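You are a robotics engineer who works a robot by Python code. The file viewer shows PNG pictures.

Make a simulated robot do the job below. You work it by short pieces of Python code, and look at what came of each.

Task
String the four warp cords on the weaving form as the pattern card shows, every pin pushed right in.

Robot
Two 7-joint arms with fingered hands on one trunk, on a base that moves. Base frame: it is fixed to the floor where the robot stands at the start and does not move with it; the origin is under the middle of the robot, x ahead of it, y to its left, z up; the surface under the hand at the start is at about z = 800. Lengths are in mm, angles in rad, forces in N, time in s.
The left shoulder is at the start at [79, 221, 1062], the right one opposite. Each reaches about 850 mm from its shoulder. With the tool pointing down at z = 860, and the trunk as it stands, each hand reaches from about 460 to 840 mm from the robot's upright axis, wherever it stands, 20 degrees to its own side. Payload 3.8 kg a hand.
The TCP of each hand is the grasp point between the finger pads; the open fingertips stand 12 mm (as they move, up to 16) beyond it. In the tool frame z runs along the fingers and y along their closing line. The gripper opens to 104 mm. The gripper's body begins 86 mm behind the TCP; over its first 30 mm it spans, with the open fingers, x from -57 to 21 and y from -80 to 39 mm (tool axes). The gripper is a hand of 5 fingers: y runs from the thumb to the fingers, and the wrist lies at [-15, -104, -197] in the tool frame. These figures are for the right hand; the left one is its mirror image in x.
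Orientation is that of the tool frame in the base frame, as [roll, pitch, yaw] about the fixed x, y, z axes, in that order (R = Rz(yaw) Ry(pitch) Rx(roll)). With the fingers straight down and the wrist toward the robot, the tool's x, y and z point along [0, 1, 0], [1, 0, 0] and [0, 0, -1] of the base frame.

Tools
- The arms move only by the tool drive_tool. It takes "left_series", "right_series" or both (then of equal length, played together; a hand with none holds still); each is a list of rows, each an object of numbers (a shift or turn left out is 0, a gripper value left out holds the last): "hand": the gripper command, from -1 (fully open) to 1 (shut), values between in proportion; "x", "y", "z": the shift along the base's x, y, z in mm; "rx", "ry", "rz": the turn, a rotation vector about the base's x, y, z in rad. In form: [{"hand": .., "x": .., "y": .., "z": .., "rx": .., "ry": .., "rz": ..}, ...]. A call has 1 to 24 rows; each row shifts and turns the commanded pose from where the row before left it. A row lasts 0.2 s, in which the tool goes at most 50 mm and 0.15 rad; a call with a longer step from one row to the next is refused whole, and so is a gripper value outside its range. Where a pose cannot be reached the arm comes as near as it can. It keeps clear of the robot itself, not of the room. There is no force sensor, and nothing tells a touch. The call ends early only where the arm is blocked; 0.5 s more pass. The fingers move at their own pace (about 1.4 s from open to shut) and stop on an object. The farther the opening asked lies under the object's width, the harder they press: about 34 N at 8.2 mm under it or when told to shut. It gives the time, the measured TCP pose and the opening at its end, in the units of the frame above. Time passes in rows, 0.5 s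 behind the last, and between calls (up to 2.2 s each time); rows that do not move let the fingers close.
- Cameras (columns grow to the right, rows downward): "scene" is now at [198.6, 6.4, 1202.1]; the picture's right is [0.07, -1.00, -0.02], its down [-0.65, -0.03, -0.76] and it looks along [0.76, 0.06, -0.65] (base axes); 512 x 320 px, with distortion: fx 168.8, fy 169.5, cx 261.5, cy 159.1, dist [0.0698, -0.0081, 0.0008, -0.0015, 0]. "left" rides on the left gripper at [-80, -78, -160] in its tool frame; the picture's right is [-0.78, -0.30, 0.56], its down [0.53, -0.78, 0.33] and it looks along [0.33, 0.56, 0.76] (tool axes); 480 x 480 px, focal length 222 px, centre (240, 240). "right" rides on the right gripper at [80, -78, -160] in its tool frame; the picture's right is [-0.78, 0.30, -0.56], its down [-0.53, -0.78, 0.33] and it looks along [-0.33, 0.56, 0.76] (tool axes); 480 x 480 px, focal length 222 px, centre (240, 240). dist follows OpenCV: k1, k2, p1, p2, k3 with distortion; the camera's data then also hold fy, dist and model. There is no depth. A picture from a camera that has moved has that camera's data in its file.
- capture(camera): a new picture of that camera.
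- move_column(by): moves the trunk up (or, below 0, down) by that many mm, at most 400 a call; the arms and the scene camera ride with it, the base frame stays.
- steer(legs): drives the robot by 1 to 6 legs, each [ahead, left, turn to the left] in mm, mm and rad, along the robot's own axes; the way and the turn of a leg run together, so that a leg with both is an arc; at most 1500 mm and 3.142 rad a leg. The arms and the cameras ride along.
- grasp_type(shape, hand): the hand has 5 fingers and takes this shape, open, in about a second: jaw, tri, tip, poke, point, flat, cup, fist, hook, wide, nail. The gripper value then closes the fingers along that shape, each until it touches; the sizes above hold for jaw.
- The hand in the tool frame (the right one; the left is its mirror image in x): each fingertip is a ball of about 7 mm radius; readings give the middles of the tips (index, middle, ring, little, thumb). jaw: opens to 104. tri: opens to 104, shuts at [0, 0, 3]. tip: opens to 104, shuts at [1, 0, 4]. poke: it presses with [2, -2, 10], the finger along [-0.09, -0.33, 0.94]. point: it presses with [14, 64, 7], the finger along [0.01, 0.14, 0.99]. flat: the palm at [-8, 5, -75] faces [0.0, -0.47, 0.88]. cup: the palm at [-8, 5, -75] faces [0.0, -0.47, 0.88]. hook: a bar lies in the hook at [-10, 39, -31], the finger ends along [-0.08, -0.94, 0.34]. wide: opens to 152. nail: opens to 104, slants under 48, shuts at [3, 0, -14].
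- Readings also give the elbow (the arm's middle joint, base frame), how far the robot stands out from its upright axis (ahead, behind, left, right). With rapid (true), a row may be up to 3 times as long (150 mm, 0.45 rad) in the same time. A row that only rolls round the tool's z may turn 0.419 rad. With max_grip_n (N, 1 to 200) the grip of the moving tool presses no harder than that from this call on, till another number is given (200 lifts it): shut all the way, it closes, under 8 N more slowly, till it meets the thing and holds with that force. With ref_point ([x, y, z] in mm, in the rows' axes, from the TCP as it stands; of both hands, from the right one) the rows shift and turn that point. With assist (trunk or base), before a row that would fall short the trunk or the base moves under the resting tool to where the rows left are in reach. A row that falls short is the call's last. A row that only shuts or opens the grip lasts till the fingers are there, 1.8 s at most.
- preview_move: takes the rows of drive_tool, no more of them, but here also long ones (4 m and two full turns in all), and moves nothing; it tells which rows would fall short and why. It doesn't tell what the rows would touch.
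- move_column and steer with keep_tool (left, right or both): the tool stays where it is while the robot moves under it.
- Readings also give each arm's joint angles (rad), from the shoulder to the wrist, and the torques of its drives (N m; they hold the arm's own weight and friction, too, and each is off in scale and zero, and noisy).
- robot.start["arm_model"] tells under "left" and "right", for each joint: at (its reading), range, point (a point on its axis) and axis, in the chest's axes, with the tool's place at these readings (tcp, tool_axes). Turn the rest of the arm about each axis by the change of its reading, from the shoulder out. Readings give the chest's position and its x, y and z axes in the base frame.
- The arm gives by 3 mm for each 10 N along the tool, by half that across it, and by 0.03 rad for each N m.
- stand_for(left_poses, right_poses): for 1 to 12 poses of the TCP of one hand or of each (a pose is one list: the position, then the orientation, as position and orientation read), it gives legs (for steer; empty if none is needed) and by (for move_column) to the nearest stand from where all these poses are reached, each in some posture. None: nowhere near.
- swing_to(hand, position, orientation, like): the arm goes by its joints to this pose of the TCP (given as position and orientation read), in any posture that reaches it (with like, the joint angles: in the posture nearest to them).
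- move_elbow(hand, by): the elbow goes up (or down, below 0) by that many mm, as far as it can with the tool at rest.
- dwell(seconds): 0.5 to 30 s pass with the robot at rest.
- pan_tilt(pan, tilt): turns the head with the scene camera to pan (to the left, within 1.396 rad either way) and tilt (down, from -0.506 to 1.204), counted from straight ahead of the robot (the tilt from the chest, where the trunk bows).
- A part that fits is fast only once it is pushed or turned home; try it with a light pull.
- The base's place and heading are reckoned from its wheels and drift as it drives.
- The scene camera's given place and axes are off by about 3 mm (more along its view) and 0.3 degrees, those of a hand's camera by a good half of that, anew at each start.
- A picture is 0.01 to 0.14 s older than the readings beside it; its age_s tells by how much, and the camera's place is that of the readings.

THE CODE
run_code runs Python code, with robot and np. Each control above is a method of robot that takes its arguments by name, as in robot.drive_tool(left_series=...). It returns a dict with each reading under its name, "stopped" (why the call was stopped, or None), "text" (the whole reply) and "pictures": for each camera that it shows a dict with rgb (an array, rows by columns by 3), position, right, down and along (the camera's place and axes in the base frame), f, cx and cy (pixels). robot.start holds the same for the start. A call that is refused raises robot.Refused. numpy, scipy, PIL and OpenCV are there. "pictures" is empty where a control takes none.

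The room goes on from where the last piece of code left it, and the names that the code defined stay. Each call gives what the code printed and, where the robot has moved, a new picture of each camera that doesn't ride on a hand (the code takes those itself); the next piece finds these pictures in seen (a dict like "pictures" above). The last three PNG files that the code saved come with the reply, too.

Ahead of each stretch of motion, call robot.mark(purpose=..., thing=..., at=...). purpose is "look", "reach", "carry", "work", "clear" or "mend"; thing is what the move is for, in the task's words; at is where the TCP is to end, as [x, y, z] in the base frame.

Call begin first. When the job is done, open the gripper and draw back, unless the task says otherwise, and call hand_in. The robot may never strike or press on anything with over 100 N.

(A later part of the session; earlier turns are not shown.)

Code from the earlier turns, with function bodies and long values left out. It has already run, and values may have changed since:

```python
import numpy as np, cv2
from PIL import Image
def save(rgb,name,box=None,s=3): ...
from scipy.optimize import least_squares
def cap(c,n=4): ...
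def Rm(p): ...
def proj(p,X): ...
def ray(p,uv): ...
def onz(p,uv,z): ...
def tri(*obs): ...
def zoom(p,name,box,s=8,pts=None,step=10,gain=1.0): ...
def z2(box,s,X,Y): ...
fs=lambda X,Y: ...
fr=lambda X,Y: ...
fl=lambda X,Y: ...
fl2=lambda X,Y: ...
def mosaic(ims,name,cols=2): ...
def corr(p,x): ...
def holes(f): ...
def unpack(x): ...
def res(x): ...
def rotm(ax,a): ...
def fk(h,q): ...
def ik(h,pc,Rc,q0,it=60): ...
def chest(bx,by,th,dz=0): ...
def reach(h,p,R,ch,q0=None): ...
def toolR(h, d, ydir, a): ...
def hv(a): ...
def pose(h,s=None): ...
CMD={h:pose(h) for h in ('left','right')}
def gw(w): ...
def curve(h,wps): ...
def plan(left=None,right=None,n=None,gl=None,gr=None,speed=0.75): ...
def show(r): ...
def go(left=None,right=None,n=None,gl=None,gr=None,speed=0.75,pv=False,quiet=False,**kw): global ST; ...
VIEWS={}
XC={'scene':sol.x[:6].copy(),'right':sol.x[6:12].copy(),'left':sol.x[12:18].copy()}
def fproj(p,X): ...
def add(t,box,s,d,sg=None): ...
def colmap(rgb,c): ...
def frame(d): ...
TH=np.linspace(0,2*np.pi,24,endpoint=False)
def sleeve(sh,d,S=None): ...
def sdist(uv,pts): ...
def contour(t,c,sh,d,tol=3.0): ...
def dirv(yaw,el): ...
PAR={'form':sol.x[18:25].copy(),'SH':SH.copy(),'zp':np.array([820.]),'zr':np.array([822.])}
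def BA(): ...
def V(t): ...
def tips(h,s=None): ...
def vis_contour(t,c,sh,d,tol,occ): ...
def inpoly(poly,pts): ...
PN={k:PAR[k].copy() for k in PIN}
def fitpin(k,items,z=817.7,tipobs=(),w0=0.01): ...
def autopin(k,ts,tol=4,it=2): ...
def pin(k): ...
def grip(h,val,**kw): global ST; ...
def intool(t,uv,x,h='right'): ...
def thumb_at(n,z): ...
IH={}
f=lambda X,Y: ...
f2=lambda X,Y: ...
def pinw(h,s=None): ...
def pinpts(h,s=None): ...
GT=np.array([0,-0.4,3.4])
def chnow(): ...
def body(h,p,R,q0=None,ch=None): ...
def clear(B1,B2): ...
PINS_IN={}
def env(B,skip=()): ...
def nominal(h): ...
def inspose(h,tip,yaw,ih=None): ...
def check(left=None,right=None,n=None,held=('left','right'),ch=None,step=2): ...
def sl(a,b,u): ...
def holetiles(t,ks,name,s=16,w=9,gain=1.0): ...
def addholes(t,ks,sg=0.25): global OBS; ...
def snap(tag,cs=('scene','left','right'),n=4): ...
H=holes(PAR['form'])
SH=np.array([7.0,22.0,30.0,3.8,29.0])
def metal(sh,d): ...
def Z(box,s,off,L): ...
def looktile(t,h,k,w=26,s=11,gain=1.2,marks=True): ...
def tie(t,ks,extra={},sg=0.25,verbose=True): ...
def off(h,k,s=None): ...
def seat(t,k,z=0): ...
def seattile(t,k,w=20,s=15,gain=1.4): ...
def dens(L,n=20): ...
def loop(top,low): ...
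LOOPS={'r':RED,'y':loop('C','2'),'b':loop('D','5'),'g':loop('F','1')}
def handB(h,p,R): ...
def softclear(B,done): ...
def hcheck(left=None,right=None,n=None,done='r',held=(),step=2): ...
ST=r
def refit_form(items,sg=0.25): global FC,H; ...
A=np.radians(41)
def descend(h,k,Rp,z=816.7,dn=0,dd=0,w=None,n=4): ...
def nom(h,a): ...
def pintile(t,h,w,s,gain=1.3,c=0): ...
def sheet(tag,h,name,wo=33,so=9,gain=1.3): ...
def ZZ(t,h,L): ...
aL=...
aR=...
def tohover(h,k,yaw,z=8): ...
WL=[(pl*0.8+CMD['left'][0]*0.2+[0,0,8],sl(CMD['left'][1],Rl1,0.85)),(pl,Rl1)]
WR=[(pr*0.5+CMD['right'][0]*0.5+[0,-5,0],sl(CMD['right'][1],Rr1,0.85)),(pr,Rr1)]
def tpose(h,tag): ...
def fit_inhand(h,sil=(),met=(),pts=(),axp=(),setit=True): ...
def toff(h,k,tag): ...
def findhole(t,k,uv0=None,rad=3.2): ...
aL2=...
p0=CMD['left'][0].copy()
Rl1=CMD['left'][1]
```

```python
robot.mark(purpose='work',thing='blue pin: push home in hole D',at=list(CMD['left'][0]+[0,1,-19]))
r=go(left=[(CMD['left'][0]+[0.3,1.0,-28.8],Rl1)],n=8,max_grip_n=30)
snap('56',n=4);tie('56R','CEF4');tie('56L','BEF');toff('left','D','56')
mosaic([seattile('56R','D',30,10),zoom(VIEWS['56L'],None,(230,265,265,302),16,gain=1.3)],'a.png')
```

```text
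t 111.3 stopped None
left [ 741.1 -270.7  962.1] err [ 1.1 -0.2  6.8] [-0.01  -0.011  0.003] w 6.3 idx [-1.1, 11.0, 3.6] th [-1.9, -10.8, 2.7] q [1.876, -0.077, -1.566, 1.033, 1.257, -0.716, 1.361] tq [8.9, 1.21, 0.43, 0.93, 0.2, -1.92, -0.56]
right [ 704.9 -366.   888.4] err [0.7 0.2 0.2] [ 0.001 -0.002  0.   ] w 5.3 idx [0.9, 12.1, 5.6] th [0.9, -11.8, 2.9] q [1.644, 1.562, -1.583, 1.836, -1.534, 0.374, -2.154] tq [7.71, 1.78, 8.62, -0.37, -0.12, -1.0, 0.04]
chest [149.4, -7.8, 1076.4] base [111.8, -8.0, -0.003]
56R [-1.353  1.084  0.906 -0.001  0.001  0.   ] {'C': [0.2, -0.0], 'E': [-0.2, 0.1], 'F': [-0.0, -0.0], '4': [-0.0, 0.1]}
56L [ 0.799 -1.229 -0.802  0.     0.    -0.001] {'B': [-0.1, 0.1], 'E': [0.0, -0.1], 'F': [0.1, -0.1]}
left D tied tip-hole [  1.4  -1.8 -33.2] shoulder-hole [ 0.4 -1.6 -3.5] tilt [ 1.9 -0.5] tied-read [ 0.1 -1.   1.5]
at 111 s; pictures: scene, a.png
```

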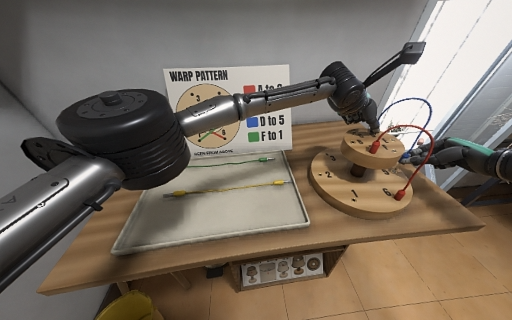

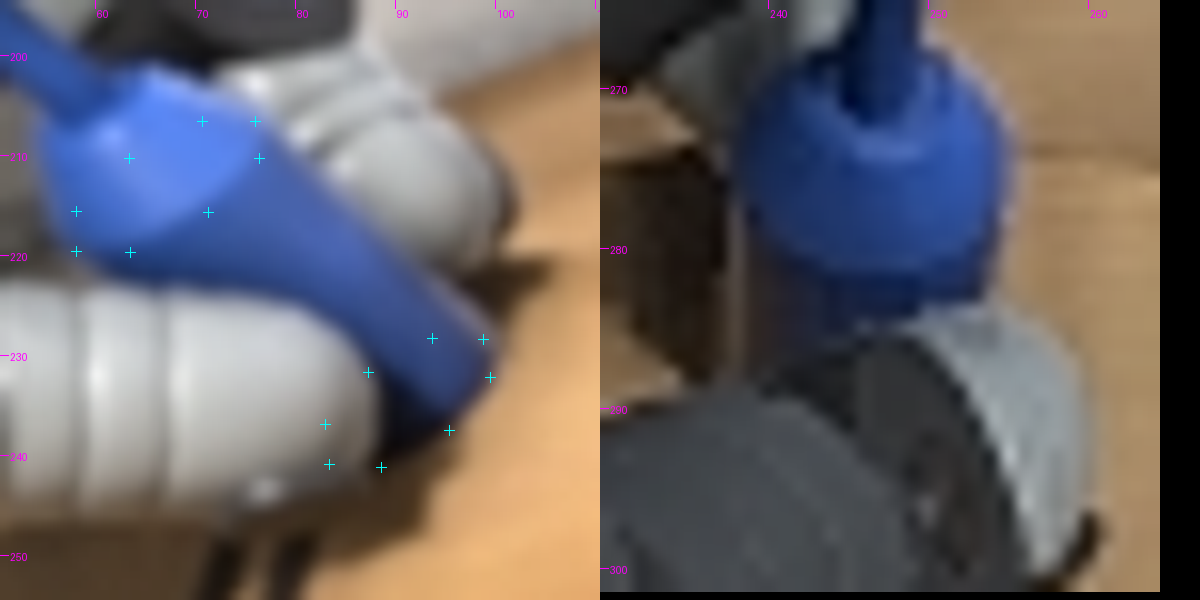

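```python
aR2=dict(aR);aR2['sil']=aR['sil']+[('54L',Z((287,306),15,(0,600),[(395,690),(355,745),(310,790),(285,835),(300,890),(350,927),(528,790),(510,840)]))]
fit_inhand('right',**aR2);toff('right','5','54')
def pull_release(h,k,tag,others,back=40):
    R=CMD[h][1];pa=CMD[h][0].copy();pa[2]=pose(h)[0][2]+3.4
    robot.mark(purpose='work',thing='pin in hole %s: light pull'%k,at=list(pa))
    go(**{h:[(pa,R)]},n=3);snap(tag,n=4)
    pb=pa-R[:,2]*back+[0,0,5]
    robot.mark(purpose='clear',thing='pin in hole %s'%k,at=list(pb))
    grip(h,gw(32));go(**{h:[(pb,R)]},n=4,quiet=True);PINS_IN[k]=1
pull_release('left','D','57',None)
snap('58',n=6);tie('57R','CEF4');tie('58R','CEF4');tie('58L','EF');tie('58S','BC12F',sg=.3);toff('right','5','58')
mosaic([seattile('57R','D',30,10),seattile('58R','D',30,10),zoom(VIEWS['58R'],None,(215,262,250,299),16,gain=1.3),looktile('58S','right','5',15,20,gain=1.3)],'a.png')
```

```text
right sh [-7.1 -1.2 12.5] tip [-29.5  -1.2  32.1] a,b [41.3 -0. ] grip at 11.5 off [ 0.6 -1.4  0.7] 
 res [-0.1  1.   0.6 -0.2 -0.4  1.   0.4 -0.5  0.1  1.1 -0.2  0.6  0.6  0.5 -0.3  0.1 -0.3  0.1  0.7 -1.4 -0.7 -1.  -1.2 -1.1  1.9  1.6  0.3  0.3  0.3 -0.3 -0.7
  1.   0.4  0.  -0.4  0.6  0.6 -1.3  0.3  0.5]
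right 5 tied tip-hole [ 0.6 -0.   7.3] shoulder-hole [ 0.3 -0.2 37. ] tilt [0.6 0.2] tied-read [-0.7  1.4 -0.3]
t 112.4 stopped None
left [ 741.1 -272.6  964.3] err [ 1.1 -2.1 -1.2] [ 0.003 -0.003  0.003] w 5.8 idx [-1.1, 11.0, 3.6] th [-1.4, -10.3, 2.2] q [1.911, -0.08, -1.59, 1.033, 1.295, -0.721, 1.365] tq [17.16, 1.72, 6.42, -0.92, -0.29, 0.77, -0.14]
right [ 705.8 -368.   887.5] err [ 1.6 -1.8 -0.7] [ 0.002 -0.     0.001] w 5.3 idx [0.9, 12.1, 5.6] th [0.9, -11.8, 2.9] q [1.649, 1.567, -1.576, 1.841, -1.536, 0.382, -2.152] tq [7.87, 1.66, 8.45, -0.39, -0.06, -1.01, 0.03]
chest [152.4, -9.4, 1074.6] base [111.7, -8.0, -0.003]
t 113.9 stopped None
left [ 741.1 -270.2  966.2] err [1.1 0.3 0.7] [ 0.001 -0.001  0.001] w 32.1 idx [-0.2, 23.7, 4.2] th [0.1, -23.7, 3.5] q [1.911, -0.079, -1.587, 1.031, 1.299, -0.724, 1.358] tq [17.19, 0.87, 6.46, -0.16, -0.19, 0.98, -0.1]
right [ 705.7 -367.6  887.4] err [ 1.5 -1.4 -0.8] [ 0.001 -0.002  0.   ] w 5.3 idx [0.9, 12.1, 5.6] th [0.9, -11.8, 2.9] q [1.649, 1.567, -1.578, 1.84, -1.534, 0.38, -2.152] tq [7.73, 1.68, 8.69, -0.3, -0.14, -0.97, 0.06]
chest [152.1, -9.0, 1074.9] base [111.7, -8.0, -0.003]
57R [ 0.706  1.349 -0.732 -0.002  0.002 -0.   ] {'C': [-0.0, -0.0], 'E': [0.0, 0.0], 'F': [-0.0, 0.0], '4': [0.2, 0.1]}
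58R [ 0.542  1.443 -0.822 -0.001  0.003  0.   ] {'C': [0.1, -0.1], 'E': [-0.0, -0.0], 'F': [-0.1, 0.1], '4': [0.1, 0.1]}
58L [ 1.638  0.001 -0.401 -0.     0.001 -0.001] {'E': [-0.0, -0.0], 'F': [0.1, 0.0]}
58S [-0.277  0.303  0.039 -0.001 -0.001  0.   ] {'B': [-0.0, 0.0], 'C': [-0.3, 0.1], '1': [-0.0, -0.0], '2': [-0.0, 0.0], 'F': [0.2, -0.0]}
right 5 tied tip-hole [-1.1 -2.8  6.6] shoulder-hole [-1.4 -2.9 36.3] tilt [0.5 0.2] tied-read [-2.  -0.6 -0.6]
58S right 5 box (383, 150) s 20
at 115 s; pictures: scene, a.png
```

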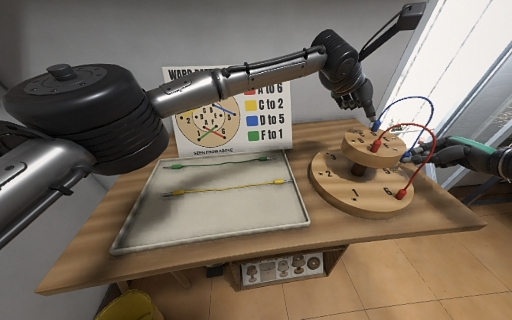

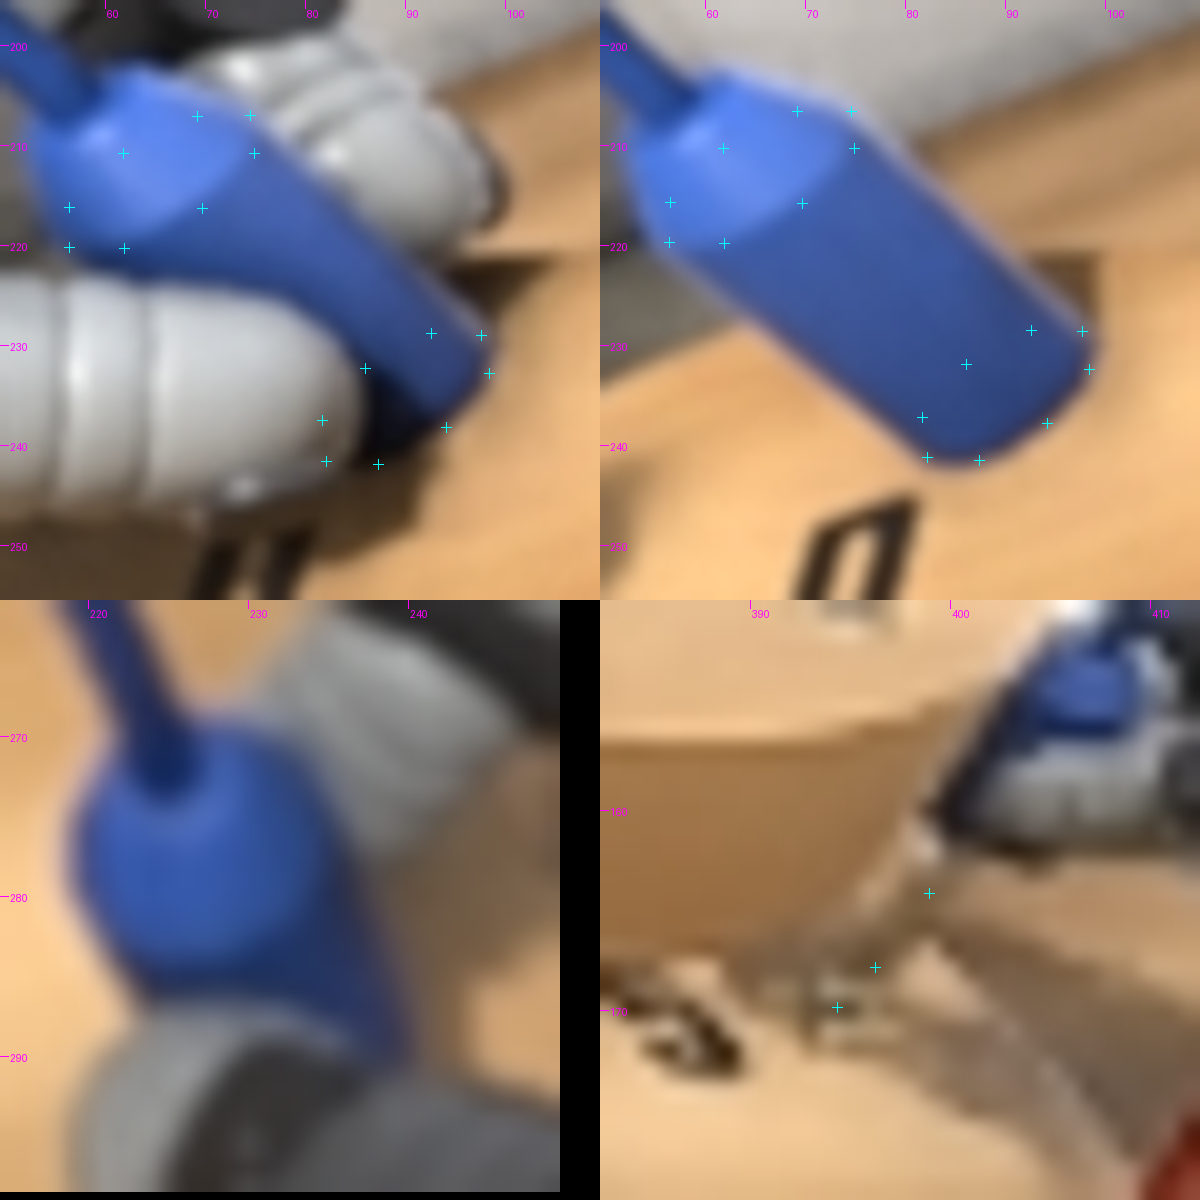

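```python
for t in ('54R','55R','56R','57R','58R'):print(t,[findhole(t,k).round(1) for k in 'CEF4'],VIEWS[t]['position'])
for t in ('54S','58S'):print(t,[findhole(t,k).round(1) for k in 'BCF125'],VIEWS[t]['position'])
sheet('58','right','r.png',20,15,1.5)
zoom(VIEWS['58L'],'l.png',(160,180,400,420),4,step=40,pts=fproj(V('58L'),list(H.values())))
```

```text
54R [array([ 27.9, 258. ]), array([116.5, 267.3]), array([ 61.8, 351.7]), array([181.1, 257.2])] [ 604.3 -394.  1051.9]
55R [array([ 28.1, 257.9]), array([116.4, 267.3]), array([ 61.7, 351.7]), array([181.1, 257.2])] [ 604.2 -394.  1051.9]
56R [array([ 28.8, 257.8]), array([117.4, 266.5]), array([ 63.5, 349.9]), array([181.4, 257. ])] [ 602.5 -394.2 1053.4]
57R [array([ 27.4, 258.5]), array([115.9, 267.7]), array([ 61.2, 352.2]), array([180.8, 257.4])] [ 605.6 -392.6 1052.3]
58R [array([ 27.1, 258.3]), array([116.2, 267.3]), array([ 61.5, 351.8]), array([181. , 257.2])] [ 605.6 -392.2 1052. ]
54S [array([352.5, 141.6]), array([353.9, 132. ]), array([394.2, 150.5]), array([353.5, 199.7]), array([320. , 174.3]), array([393.1, 171.8])] [ 308.    -2.2 1207.9]
58S [array([352.9, 140.4]), array([354.9, 130.7]), array([394.8, 149.2]), array([354., 199.]), array([320.2, 173.4]), array([393.8, 169.9])] [ 309.3   -2.3 1205.3]
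at 115 s; pictures: r.png, l.png
```

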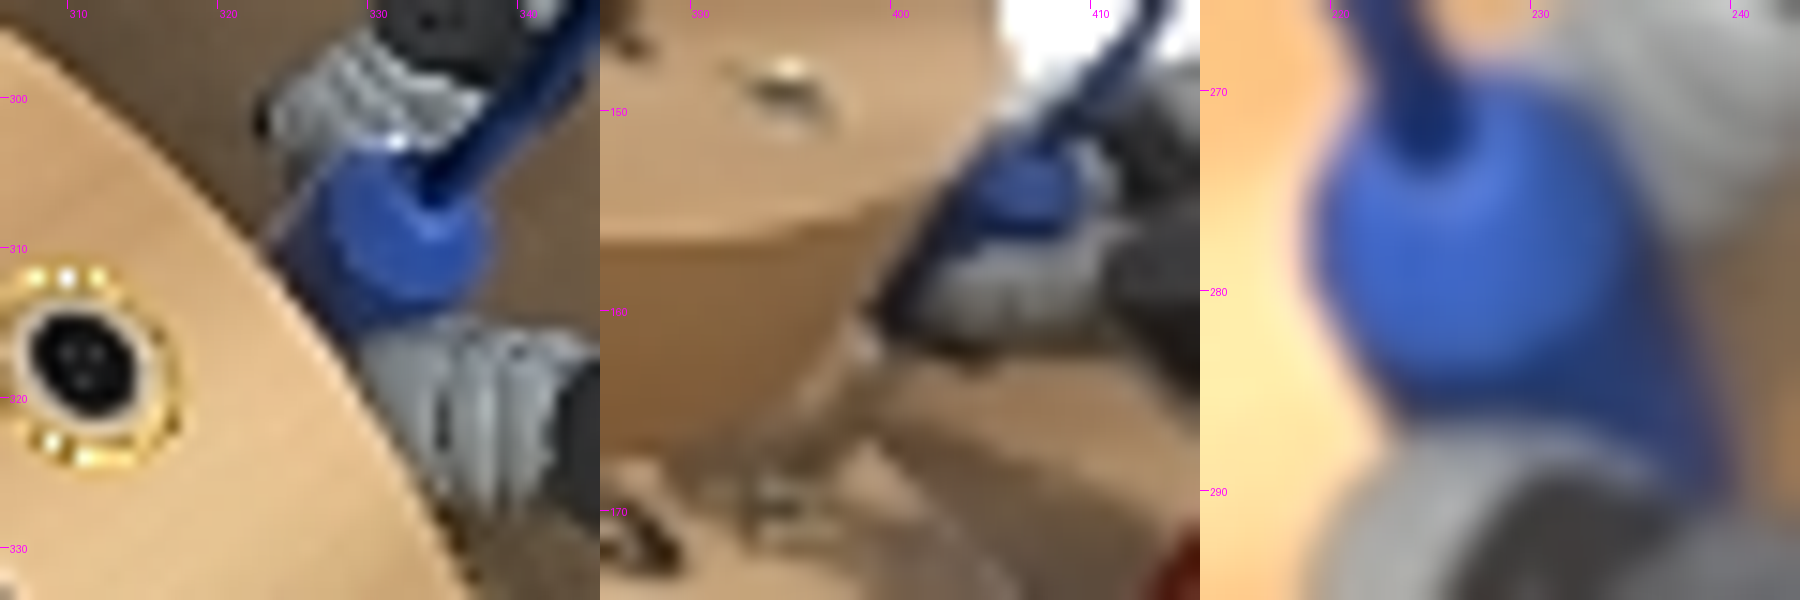

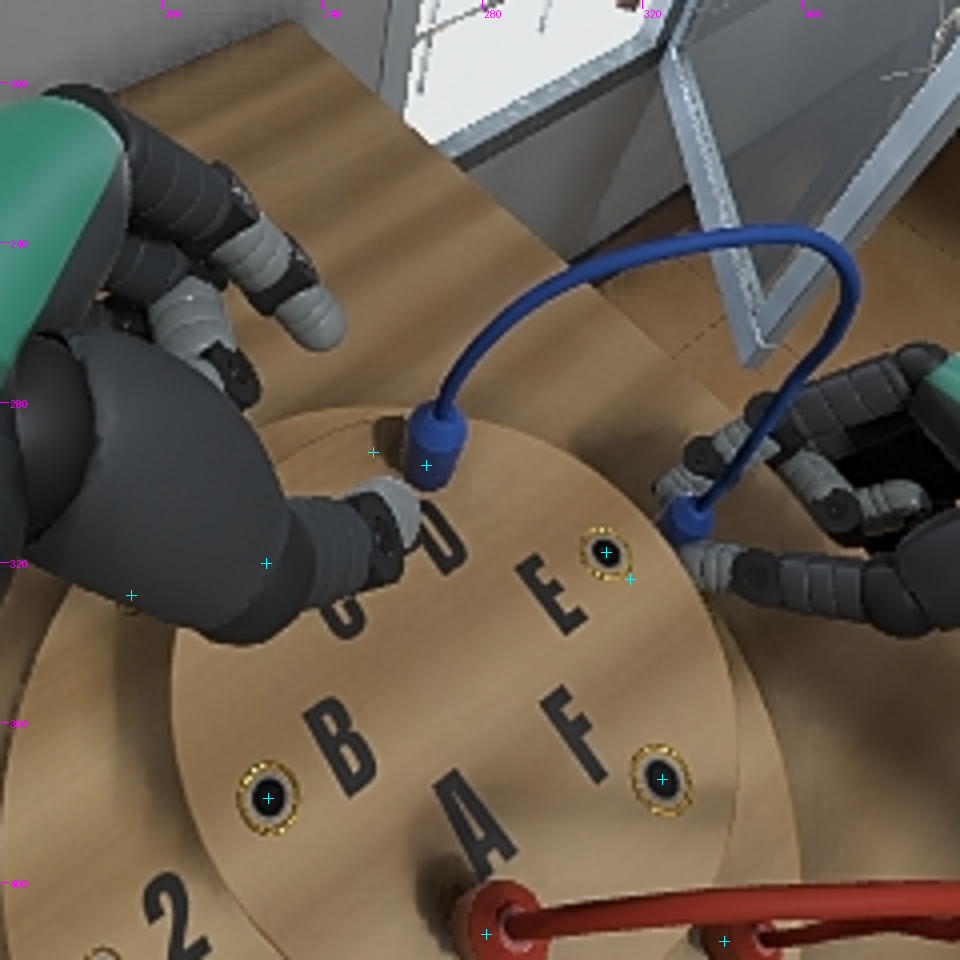

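```python
def tie(t,ks,extra={},sg=0.25,verbose=True):
    PAR['v'+t]=np.zeros(6);ob={};cam=VIEWS[t]['cam'];c0=XC[cam]
    if cam!='scene':
        P_,R_=pose(cam,VIEWS[t]['state']);a=corr(VIEWS[t],c0);loc=Rm(a).T@(P_-a['position'])
    for it in range(2):
        ob={k:findhole(t,k) for k in ks};ob={k:v for k,v in ob.items() if v is not None};ob.update(extra)
        X=np.array([H[k] for k in ob]);U=np.array(list(ob.values()))
        def f(x):
            c=corr(VIEWS[t],c0+x)
            pr_=x/[1,1,1,.002,.002,.002] if cam=='scene' else np.concatenate([(c['position']+Rm(c)@loc-P_)/1.0,x[3:]/0.005])
            return np.concatenate([((fproj(c,X)-U)/sg).ravel(),pr_])
        s=least_squares(f,np.zeros(6),x_scale=[1,1,1,.002,.002,.002],loss='soft_l1');PAR['v'+t]=s.x
    if verbose:print(t,s.x,dict(zip(ob,(fproj(V(t),X)-U).round(1).tolist())))
tie('54R','CDEF4');tie('58R','CEF4');tie('58L','BEF');tie('58S','BC12F5',sg=.3);toff('right','5','54');toff('right','5','58')
h='right'
fit_inhand(h,sil=[('58R',ZZ('58R',h,[(1305,240),(1335,140),(1330,330),(1385,420),(1520,72),(1600,120),(1665,260),(1710,380),(1738,470)])),('58L',ZZ('58L',h,[(272,240),(320,175),(350,150),(487,235),(470,290)]))],
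  axp=[('58S',uv,0.4) for uv in ZZ('58S',h,[(858,365),(805,445)])])
oR=toff('right','5','58')
```

```text
54R [-1.36   0.547 -0.14  -0.003  0.001 -0.001] {'C': [-0.2, -0.0], 'D': [0.3, 0.5], 'E': [-0.1, -0.0], 'F': [-0.0, -0.1], '4': [0.1, -0.0]}
58R [ 0.508  1.504 -0.886 -0.001  0.003  0.001] {'C': [0.1, -0.0], 'E': [-0.0, -0.0], 'F': [-0.0, 0.1], '4': [0.0, 0.1]}
58L [ 1.393 -0.096 -0.563 -0.001  0.001 -0.002] {'B': [-0.0, 0.0], 'E': [0.0, -0.0], 'F': [0.0, -0.0]}
58S [-0.567  0.409 -0.018 -0.001 -0.     0.   ] {'B': [-0.1, 0.0], 'C': [-0.4, 0.1], '1': [-0.1, -0.0], '2': [-0.1, 0.0], 'F': [0.1, -0.0], '5': [0.4, -0.1]}
right 5 tied tip-hole [ 0.6 -0.1  7.4] shoulder-hole [ 0.3 -0.2 37.1] tilt [0.5 0.2] tied-read [-0.7  1.4 -0.2]
right 5 tied tip-hole [-1.2 -2.9  6.6] shoulder-hole [-1.5 -2.9 36.3] tilt [0.5 0.2] tied-read [-2.  -0.7 -0.6]
right sh [-5.   0.3 14.2] tip [-26.4   0.6  34.9] a,b [44.1  0.7] grip at 11.2 off [ 2.1 -0.   2.2] 
 res [ 0.4 -0.2  0.4 -0.2  0.  -0.   0.1 -0.1  0.6 -1.   0.7  0.7  0.1  0.4 -1.3  0.   0.2  1.   0.6]
right 5 tied tip-hole [ 2.3 -0.   7.1] shoulder-hole [ 1.1 -1.2 36.8] tilt [2.4 2.3] tied-read [-2.  -0.7 -0.6]
at 115 s; pictures: none, as the robot has not moved
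```

```python
robot.mark(purpose='carry',thing='blue warp cord pin into hole 5',at=list(CMD['right'][0]+[0,0,-37]))
p0=CMD['right'][0].copy();Rr1=CMD['right'][1]
r=go(right=[(p0+[-0.8,0.3,-3],Rr1),(p0+[-0.8,0.3,-17],Rr1)],n=6,max_grip_n=25)
snap('59',n=4);tie('59R','CEF4');tie('59S','BC12F',sg=.3);toff('right','5','59')
mosaic([zoom(VIEWS[t],None,(215,262,250,299),16,gain=1.3) for t in ('58R','59R')]+[looktile('59S','right','5',15,20,gain=1.3)],'a.png',3)
```

```text
t 116.9 stopped None
left [ 742.1 -243.8 1000.8] err [-0.   1.6 -0.8] [ 0.001 -0.001  0.001] w 32.1 idx [-0.2, 23.7, 4.2] th [0.1, -23.7, 3.5] q [1.951, 0.003, -1.534, 1.105, 1.337, -0.784, 1.321] tq [17.11, 1.64, 6.67, -0.28, -0.2, 1.03, -0.11]
right [ 706.5 -366.4  871.3] err [ 3.1 -0.5  0.1] [ 0.001 -0.002  0.   ] w 6.7 idx [0.9, 12.1, 5.6] th [0.9, -11.8, 2.9] q [1.62, 1.555, -1.595, 1.831, -1.552, 0.335, -2.147] tq [7.49, 1.51, 8.33, -0.35, -0.09, -0.67, -0.02]
chest [151.9, -8.9, 1074.9] base [111.7, -8.0, -0.003]
59R [-1.494  0.173 -0.227 -0.002  0.002  0.   ] {'E': [-0.0, 0.0], 'F': [-0.0, -0.0], '4': [0.0, 0.0]}
59S [-0.362  0.349 -0.143 -0.001 -0.001  0.   ] {'B': [0.1, 0.0], 'C': [-0.3, -0.1], '1': [-0.1, 0.0], '2': [-0.1, 0.1], 'F': [0.2, 0.0]}
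right 5 tied tip-hole [ 4.8  3.  -8.2] shoulder-hole [ 3.5  1.8 21.5] tilt [2.5 2.3] tied-read [-0.4  1.2  0.1]
59S right 5 box (380, 151) s 20
at 117 s; pictures: scene, a.png
```

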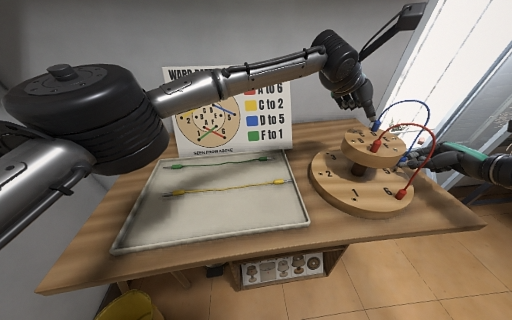

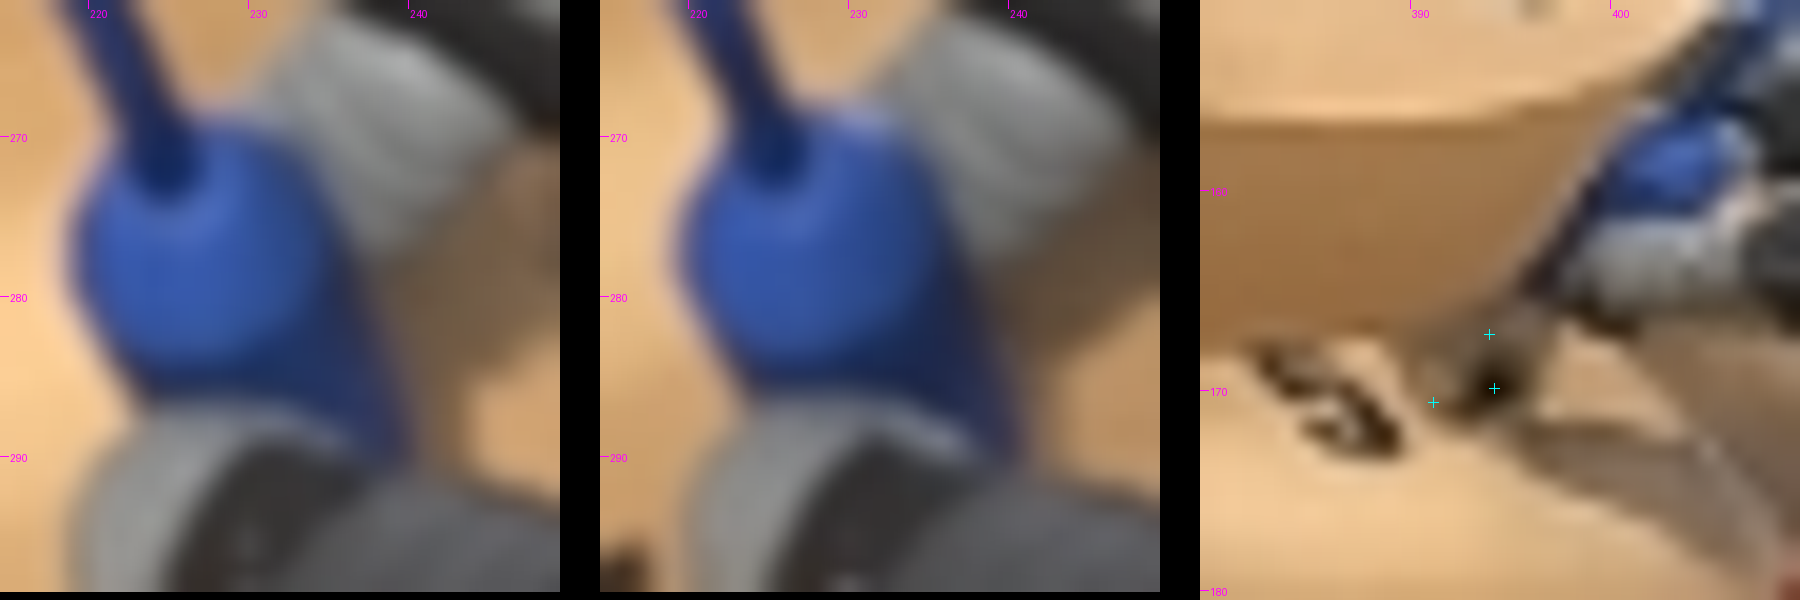

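```python
import inspect
print(CMD); print(pose('right'), pose('left'))
```

```text
{'left': (array([ 742.13 , -245.438, 1001.623]), array([[ 0.135,  0.989, -0.054],
       [ 0.767, -0.139, -0.626],
       [-0.627,  0.043, -0.778]])), 'right': (array([ 703.402, -365.927,  871.161]), array([[ 0.292,  0.891,  0.348],
       [ 0.586, -0.454,  0.671],
       [ 0.756,  0.008, -0.654]]))}
(array([ 706.5, -366.4,  871.3]), array([[ 0.29 ,  0.891,  0.349],
       [ 0.585, -0.454,  0.672],
       [ 0.757,  0.01 , -0.653]])) (array([ 742.1, -243.8, 1000.8]), array([[ 0.135,  0.989, -0.053],
       [ 0.768, -0.138, -0.625],
       [-0.626,  0.043, -0.779]]))
at 117 s; pictures: none, as the robot has not moved
```

```python
p,R=CMD['right'];pt=p+[-0.5,0,-29]
robot.mark(purpose='work',thing='blue pin: push home in hole 5',at=list(pt))
r=go(right=[(pt,R)],n=8,max_grip_n=30)
snap('60')
print(pose('right')[0], pose('right')[0]-CMD['right'][0])
mosaic([seattile('60R','5',w=30,s=10),seattile('60S','5',w=20,s=15)]).save('a.png') if False else None
```

```text
t 118.8 stopped None
left [ 741.1 -244.4 1001.9] err [-1.   1.   0.3] [ 0.001 -0.001  0.001] w 32.1 idx [-0.2, 23.7, 4.2] th [0.1, -23.7, 3.5] q [1.951, 0.003, -1.534, 1.105, 1.337, -0.784, 1.321] tq [17.44, 1.53, 6.7, -0.15, -0.19, 0.99, -0.13]
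right [ 704.4 -366.6  848.9] err [ 1.5 -0.7  6.7] [ 0.001 -0.013 -0.001] w 5.0 idx [0.9, 12.1, 5.6] th [1.8, -9.4, 2.7] q [1.571, 1.541, -1.616, 1.815, -1.56, 0.257, -2.157] tq [1.92, 1.96, 2.63, 0.56, -0.54, 1.01, -0.25]
chest [150.5, -6.8, 1074.0] base [111.7, -8.0, -0.003]
[ 704.4 -366.6  848.9] [ 1.498 -0.673  6.739]
at 119 s; pictures: scene
```

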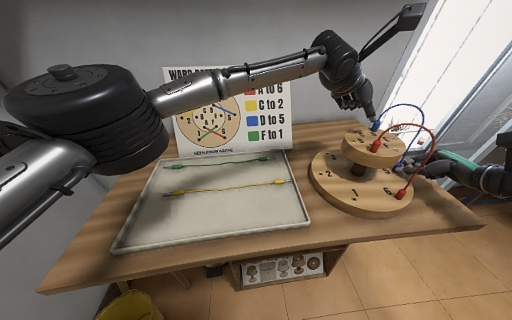

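```python
mosaic([seattile('60R','5',w=30,s=12,gain=1.6),zoom(VIEWS['60R'],None,(120,120,360,360),3,gain=1.4)],'a.png')
```

```text
at 119 s; pictures: a.png
```

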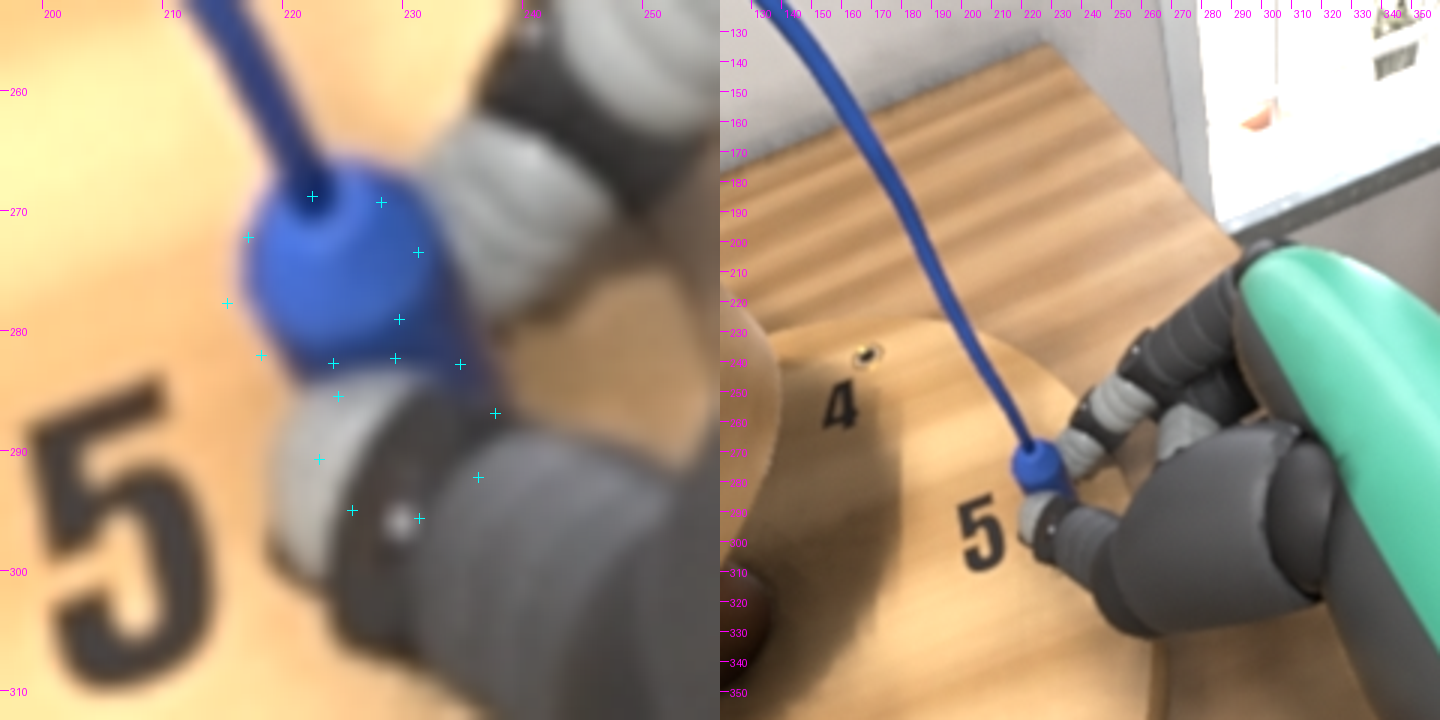

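```python
print(tips('right').round(1)); print(H['5'])
print(fproj(V('60L'),H['5']),fproj(V('60S'),H['5']))
mosaic([seattile('60L','5',w=30,s=12,gain=1.6),seattile('60S','5',w=20,s=18,gain=1.6)],'a.png')
Image.fromarray(VIEWS['60L']['rgb'].astype(np.uint8)).resize((960,960)).save('b.png')
```

```text
[[ 717.4 -367.8  846.2]
 [ 678.4 -409.8  880.8]
 [ 670.3 -423.1  872.3]
 [ 663.6 -432.8  867.1]
 [ 697.5 -359.5  848.3]]
[ 706.296 -360.534  836.791]
[[317.144 323.616]] [[393.759 170.213]]
at 119 s; pictures: a.png, b.png
```

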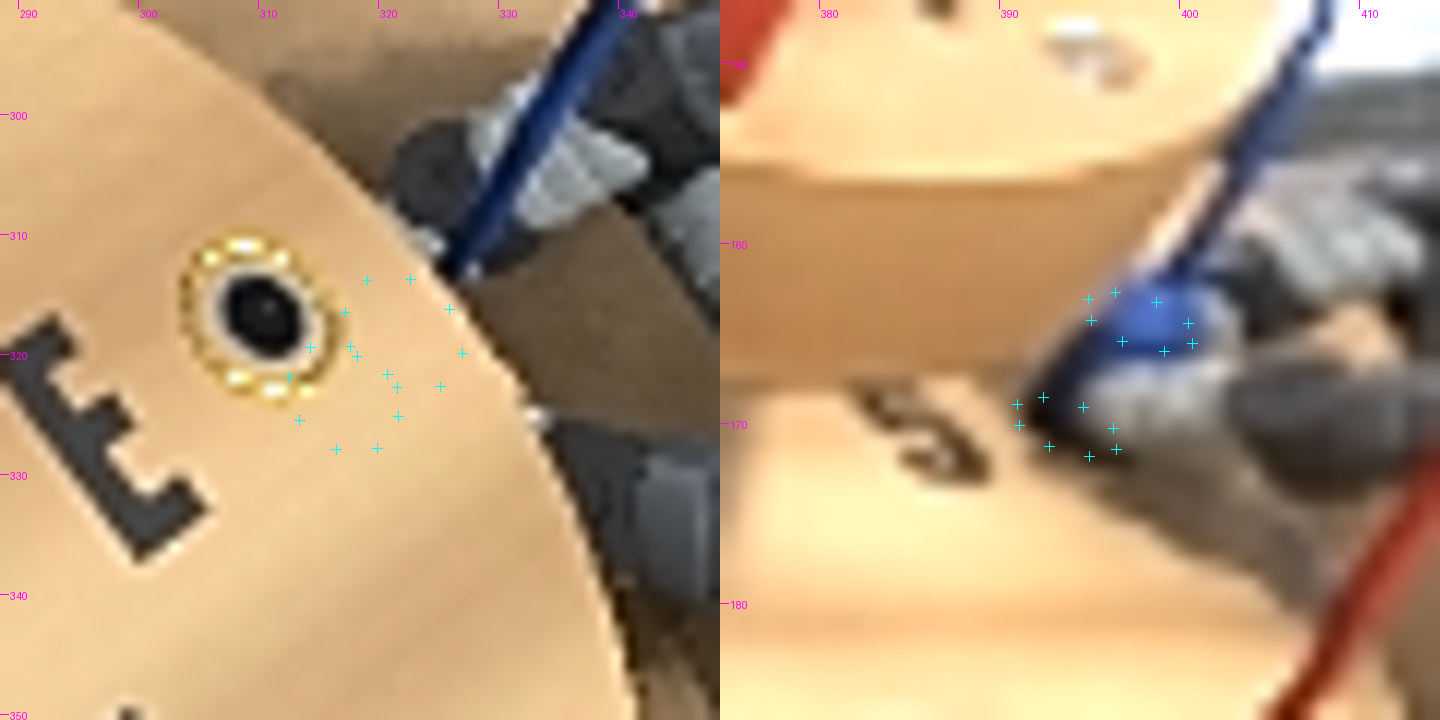

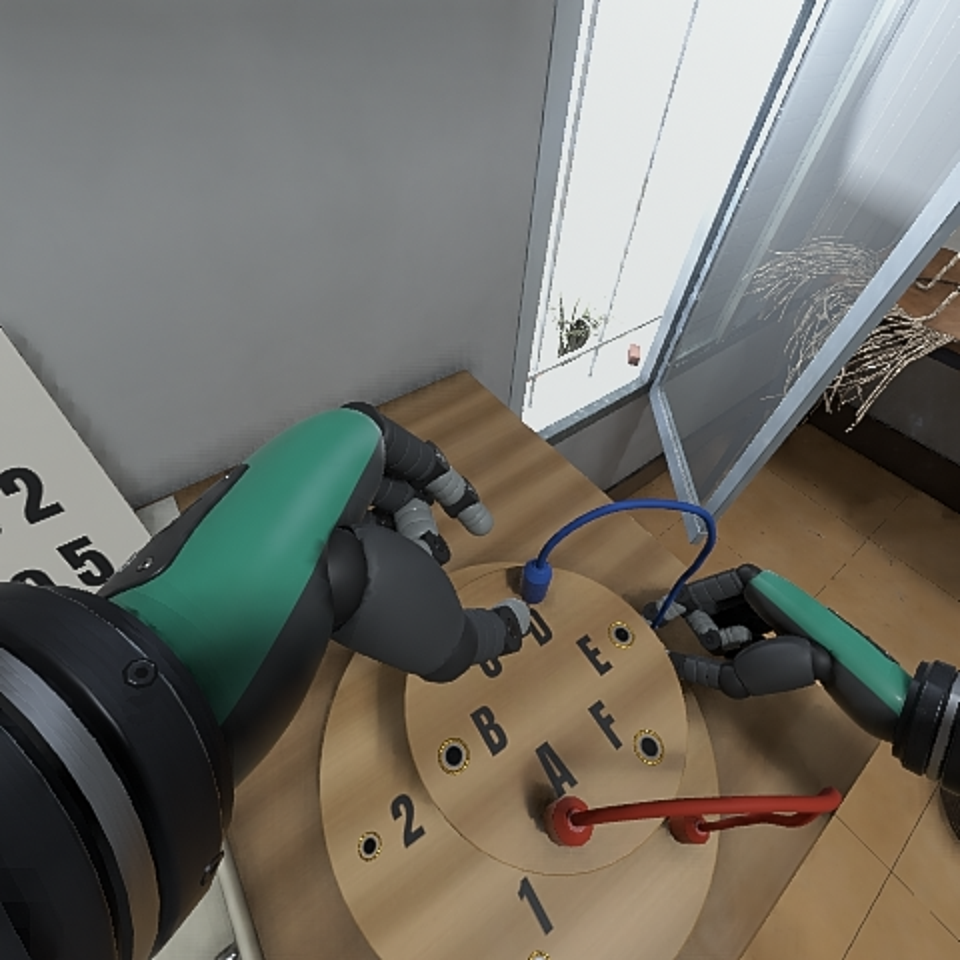

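```python
print(SH)
print(fproj(V('60R'),H['4']))
mosaic([zoom(VIEWS['60R'],None,(150,220,190,260),18,pts=fproj(V('60R'),H['4']),gain=1.2),zoom(VIEWS['59R'],None,(195,245,255,305),12,gain=1.6)],'a.png')
```

```text
[ 6.928 23.249 30.811  4.027 29.748]
[[167.997 239.44 ]]
at 119 s; pictures: a.png
```

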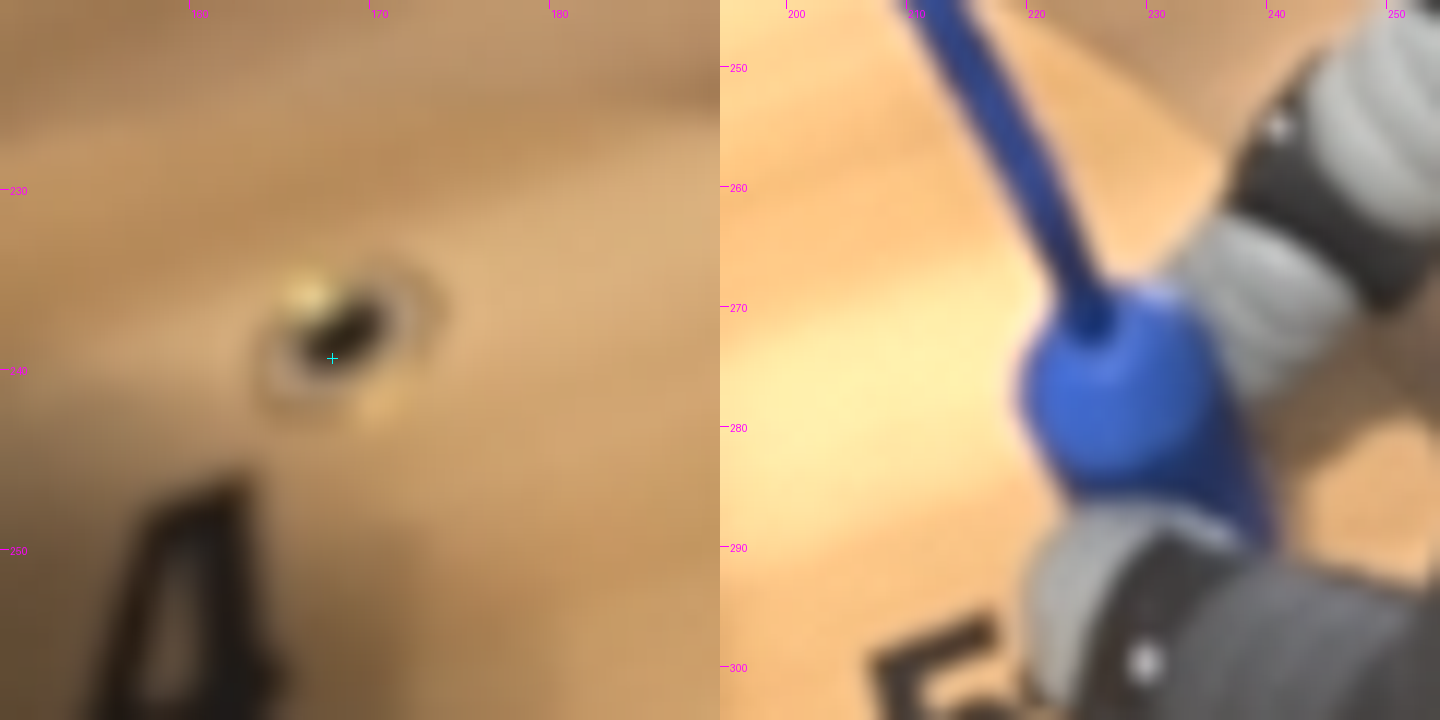

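```python
pull_release('right','5','61',None)
snap('62')
tie('62R',['4'])
mosaic([seattile('61R','5',w=30,s=12,gain=1.6),seattile('62R','5',w=30,s=12,gain=1.6)],'a.png')
Image.fromarray(VIEWS['62R']['rgb'].astype(np.uint8)).resize((960,960)).save('b.png')
print(pose('right'))
```

```text
t 119.8 stopped None
left [ 743.2 -243.7 1001.7] err [1.1 1.7 0.1] [ 0.001 -0.001  0.001] w 32.1 idx [-0.2, 23.7, 4.2] th [0.1, -23.7, 3.5] q [1.953, 0.003, -1.534, 1.105, 1.337, -0.785, 1.321] tq [17.4, 1.8, 6.7, -0.16, -0.19, 1.04, -0.11]
right [ 704.1 -365.7  850.2] err [ 1.2  0.2 -2.1] [-0.     0.002 -0.002] w 4.6 idx [0.9, 10.6, 4.8] th [1.0, -10.3, 3.3] q [1.576, 1.545, -1.606, 1.819, -1.56, 0.286, -2.154] tq [9.9, 2.39, 10.44, -0.52, 0.04, -1.54, 0.11]
chest [151.0, -9.5, 1074.1] base [111.7, -7.9, -0.003]
t 121.5 stopped None
left [ 742.8 -243.7 1001.6] err [ 0.7  1.7 -0. ] [ 0.001 -0.001  0.001] w 32.1 idx [-0.2, 23.7, 4.2] th [0.1, -23.7, 3.5] q [1.951, 0.003, -1.534, 1.105, 1.337, -0.784, 1.321] tq [17.4, 1.4, 6.78, -0.24, -0.16, 1.01, -0.12]
right [ 705.2 -366.6  852.4] err [ 2.3 -0.7  0.1] [ 0.001 -0.001  0.   ] w 32.6 idx [0.7, 23.1, 4.7] th [-0.1, -24.8, 2.2] q [1.578, 1.545, -1.604, 1.819, -1.555, 0.286, -2.159] tq [7.69, 2.47, 8.45, -0.25, -0.15, -0.96, 0.09]
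chest [150.5, -9.4, 1074.3] base [111.7, -8.0, -0.003]
62R [-0.022 -0.207 -0.064  0.001 -0.     0.001] {'4': [-0.0, -0.0]}
(array([ 690.5, -393.8,  882.3]), array([[ 0.291,  0.892,  0.345],
       [ 0.587, -0.452,  0.672],
       [ 0.755,  0.007, -0.655]]))
at 123 s; pictures: scene, a.png, b.png
```

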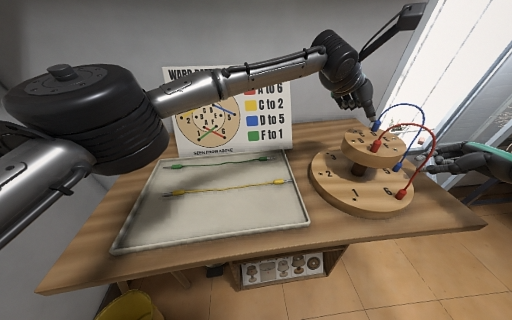

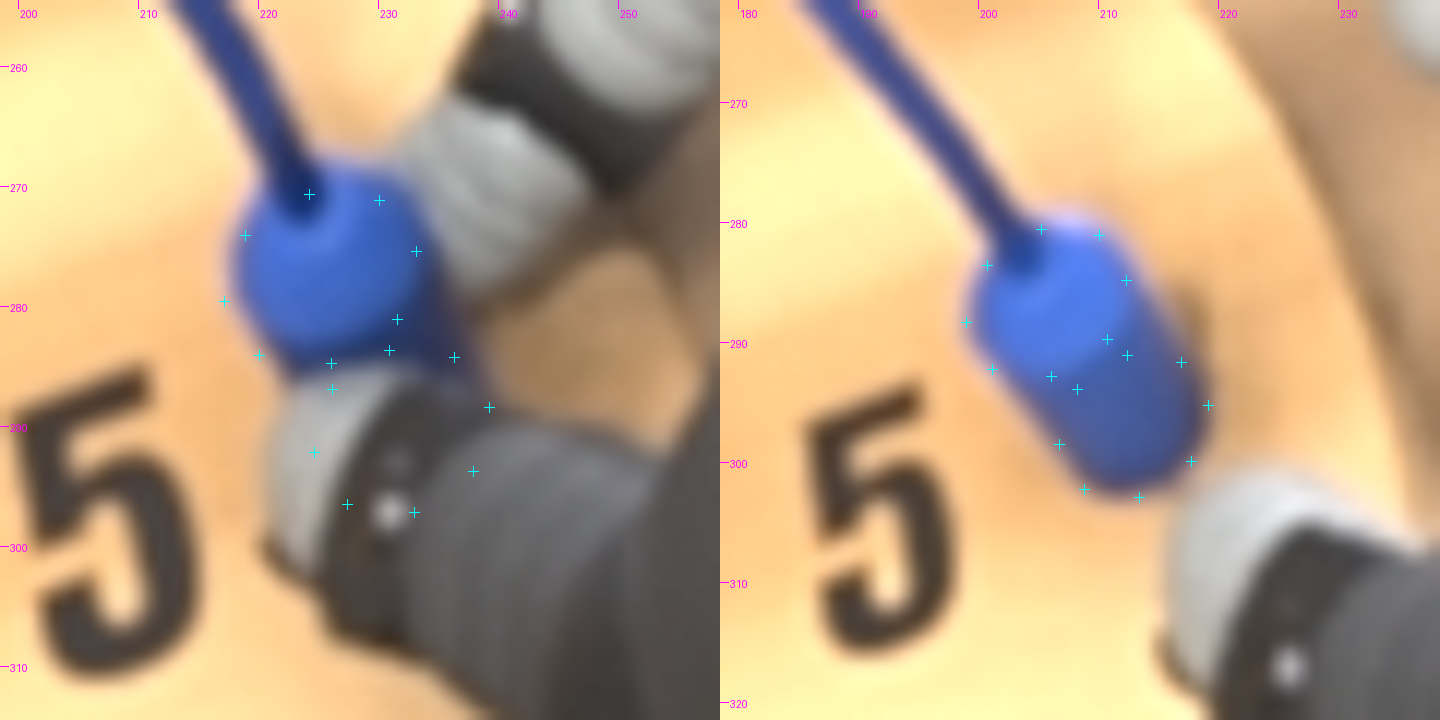

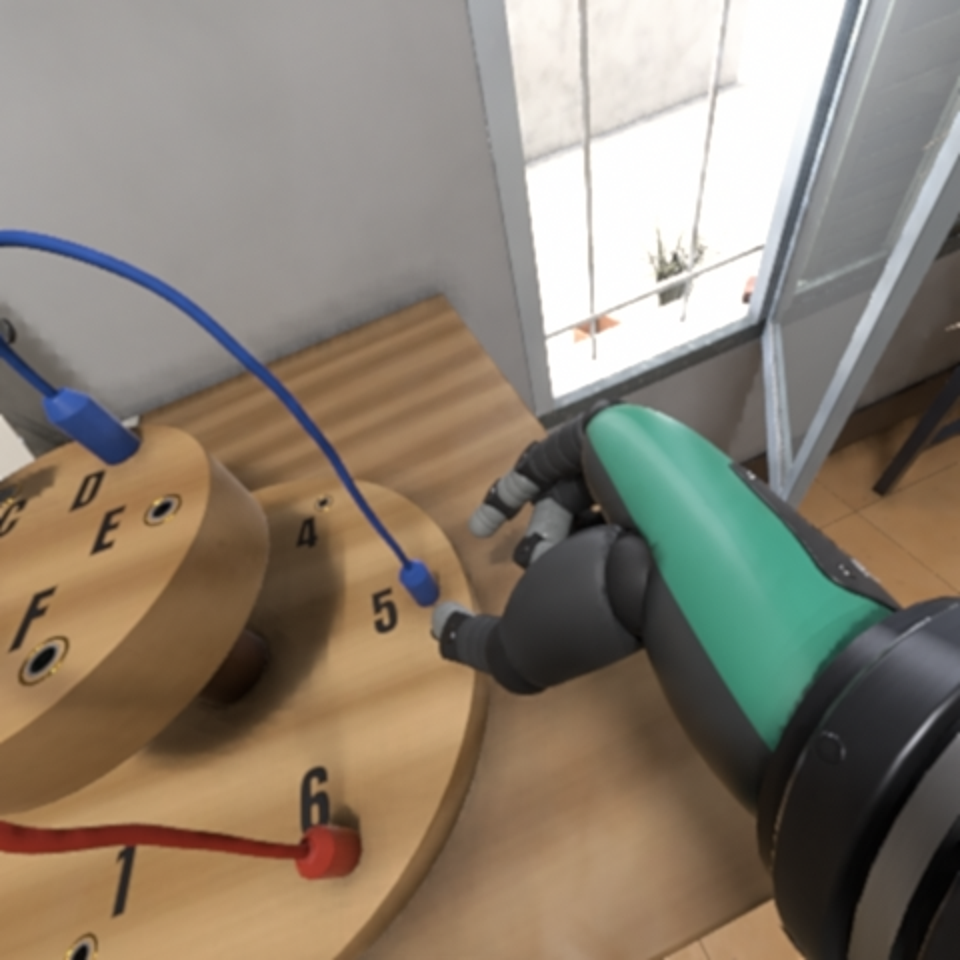

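```python
print(GT,PINS_IN,{k:np.array(v).shape for k,v in LOOPS.items()},IH, PN, A if 'A' in globals() else None)
print(np.array(LOOPS['r']).round())
```

```text
[ 0.  -0.4  3.4] {'A': 1, '6': 1, 'D': 1, '5': 1} {'r': (28, 3), 'y': (28, 3), 'b': (28, 3), 'g': (28, 3)} {'right': (array([-5.024,  0.255, 14.242]), array([-0.719,  0.012,  0.695])), 'left': (array([ 7.917, -2.722, 13.644]), array([ 0.631, -0.021,  0.775]))} {'gR': array([766.793,  17.727, 817.646,  -1.386,   0.001]), 'gL': array([707.159, 328.484, 817.696,   1.777,   0.001]), 'yR': array([661.377, -35.316, 817.597,  -1.404,   0.001]), 'yL': array([602.134, 274.506, 817.668,   1.774,   0.001]), 'bR': array([591.374, -47.732, 817.557,  -1.386,   0.002]), 'bL': array([532.085, 262.778, 817.699,   1.871,  -0.001]), 'rR': array([561.387, -39.748, 817.815,  -1.365,  -0.   ]), 'rL': array([493.533, 217.37 , 817.591,   2.116,  -0.002])} 0.7155849933176751
[[ 648. -233.  984.]
 [ 648. -235.  991.]
 [ 648. -237.  998.]
 [ 647. -239. 1005.]
 [ 645. -243. 1011.]
 [ 643. -247. 1017.]
 [ 641. -251. 1022.]
 [ 638. -258. 1024.]
 [ 635. -266. 1026.]
 [ 632. -273. 1027.]
 [ 630. -279. 1025.]
 [ 627. -285. 1023.]
 [ 624. -292. 1021.]
 [ 622. -298. 1015.]
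 [ 621. -304. 1009.]
 [ 619. -310. 1003.]
 [ 616. -312.  995.]
 [ 614. -314.  987.]
 [ 612. -316.  979.]
 [ 611. -316.  972.]
 [ 610. -316.  966.]
 [ 609. -316.  959.]
 [ 609. -316.  948.]
 [ 609. -316.  937.]
 [ 609. -316.  926.]
 [ 608. -317.  906.]
 [ 608. -318.  887.]
 [ 608. -319.  868.]]
at 123 s; pictures: none, as the robot has not moved
```

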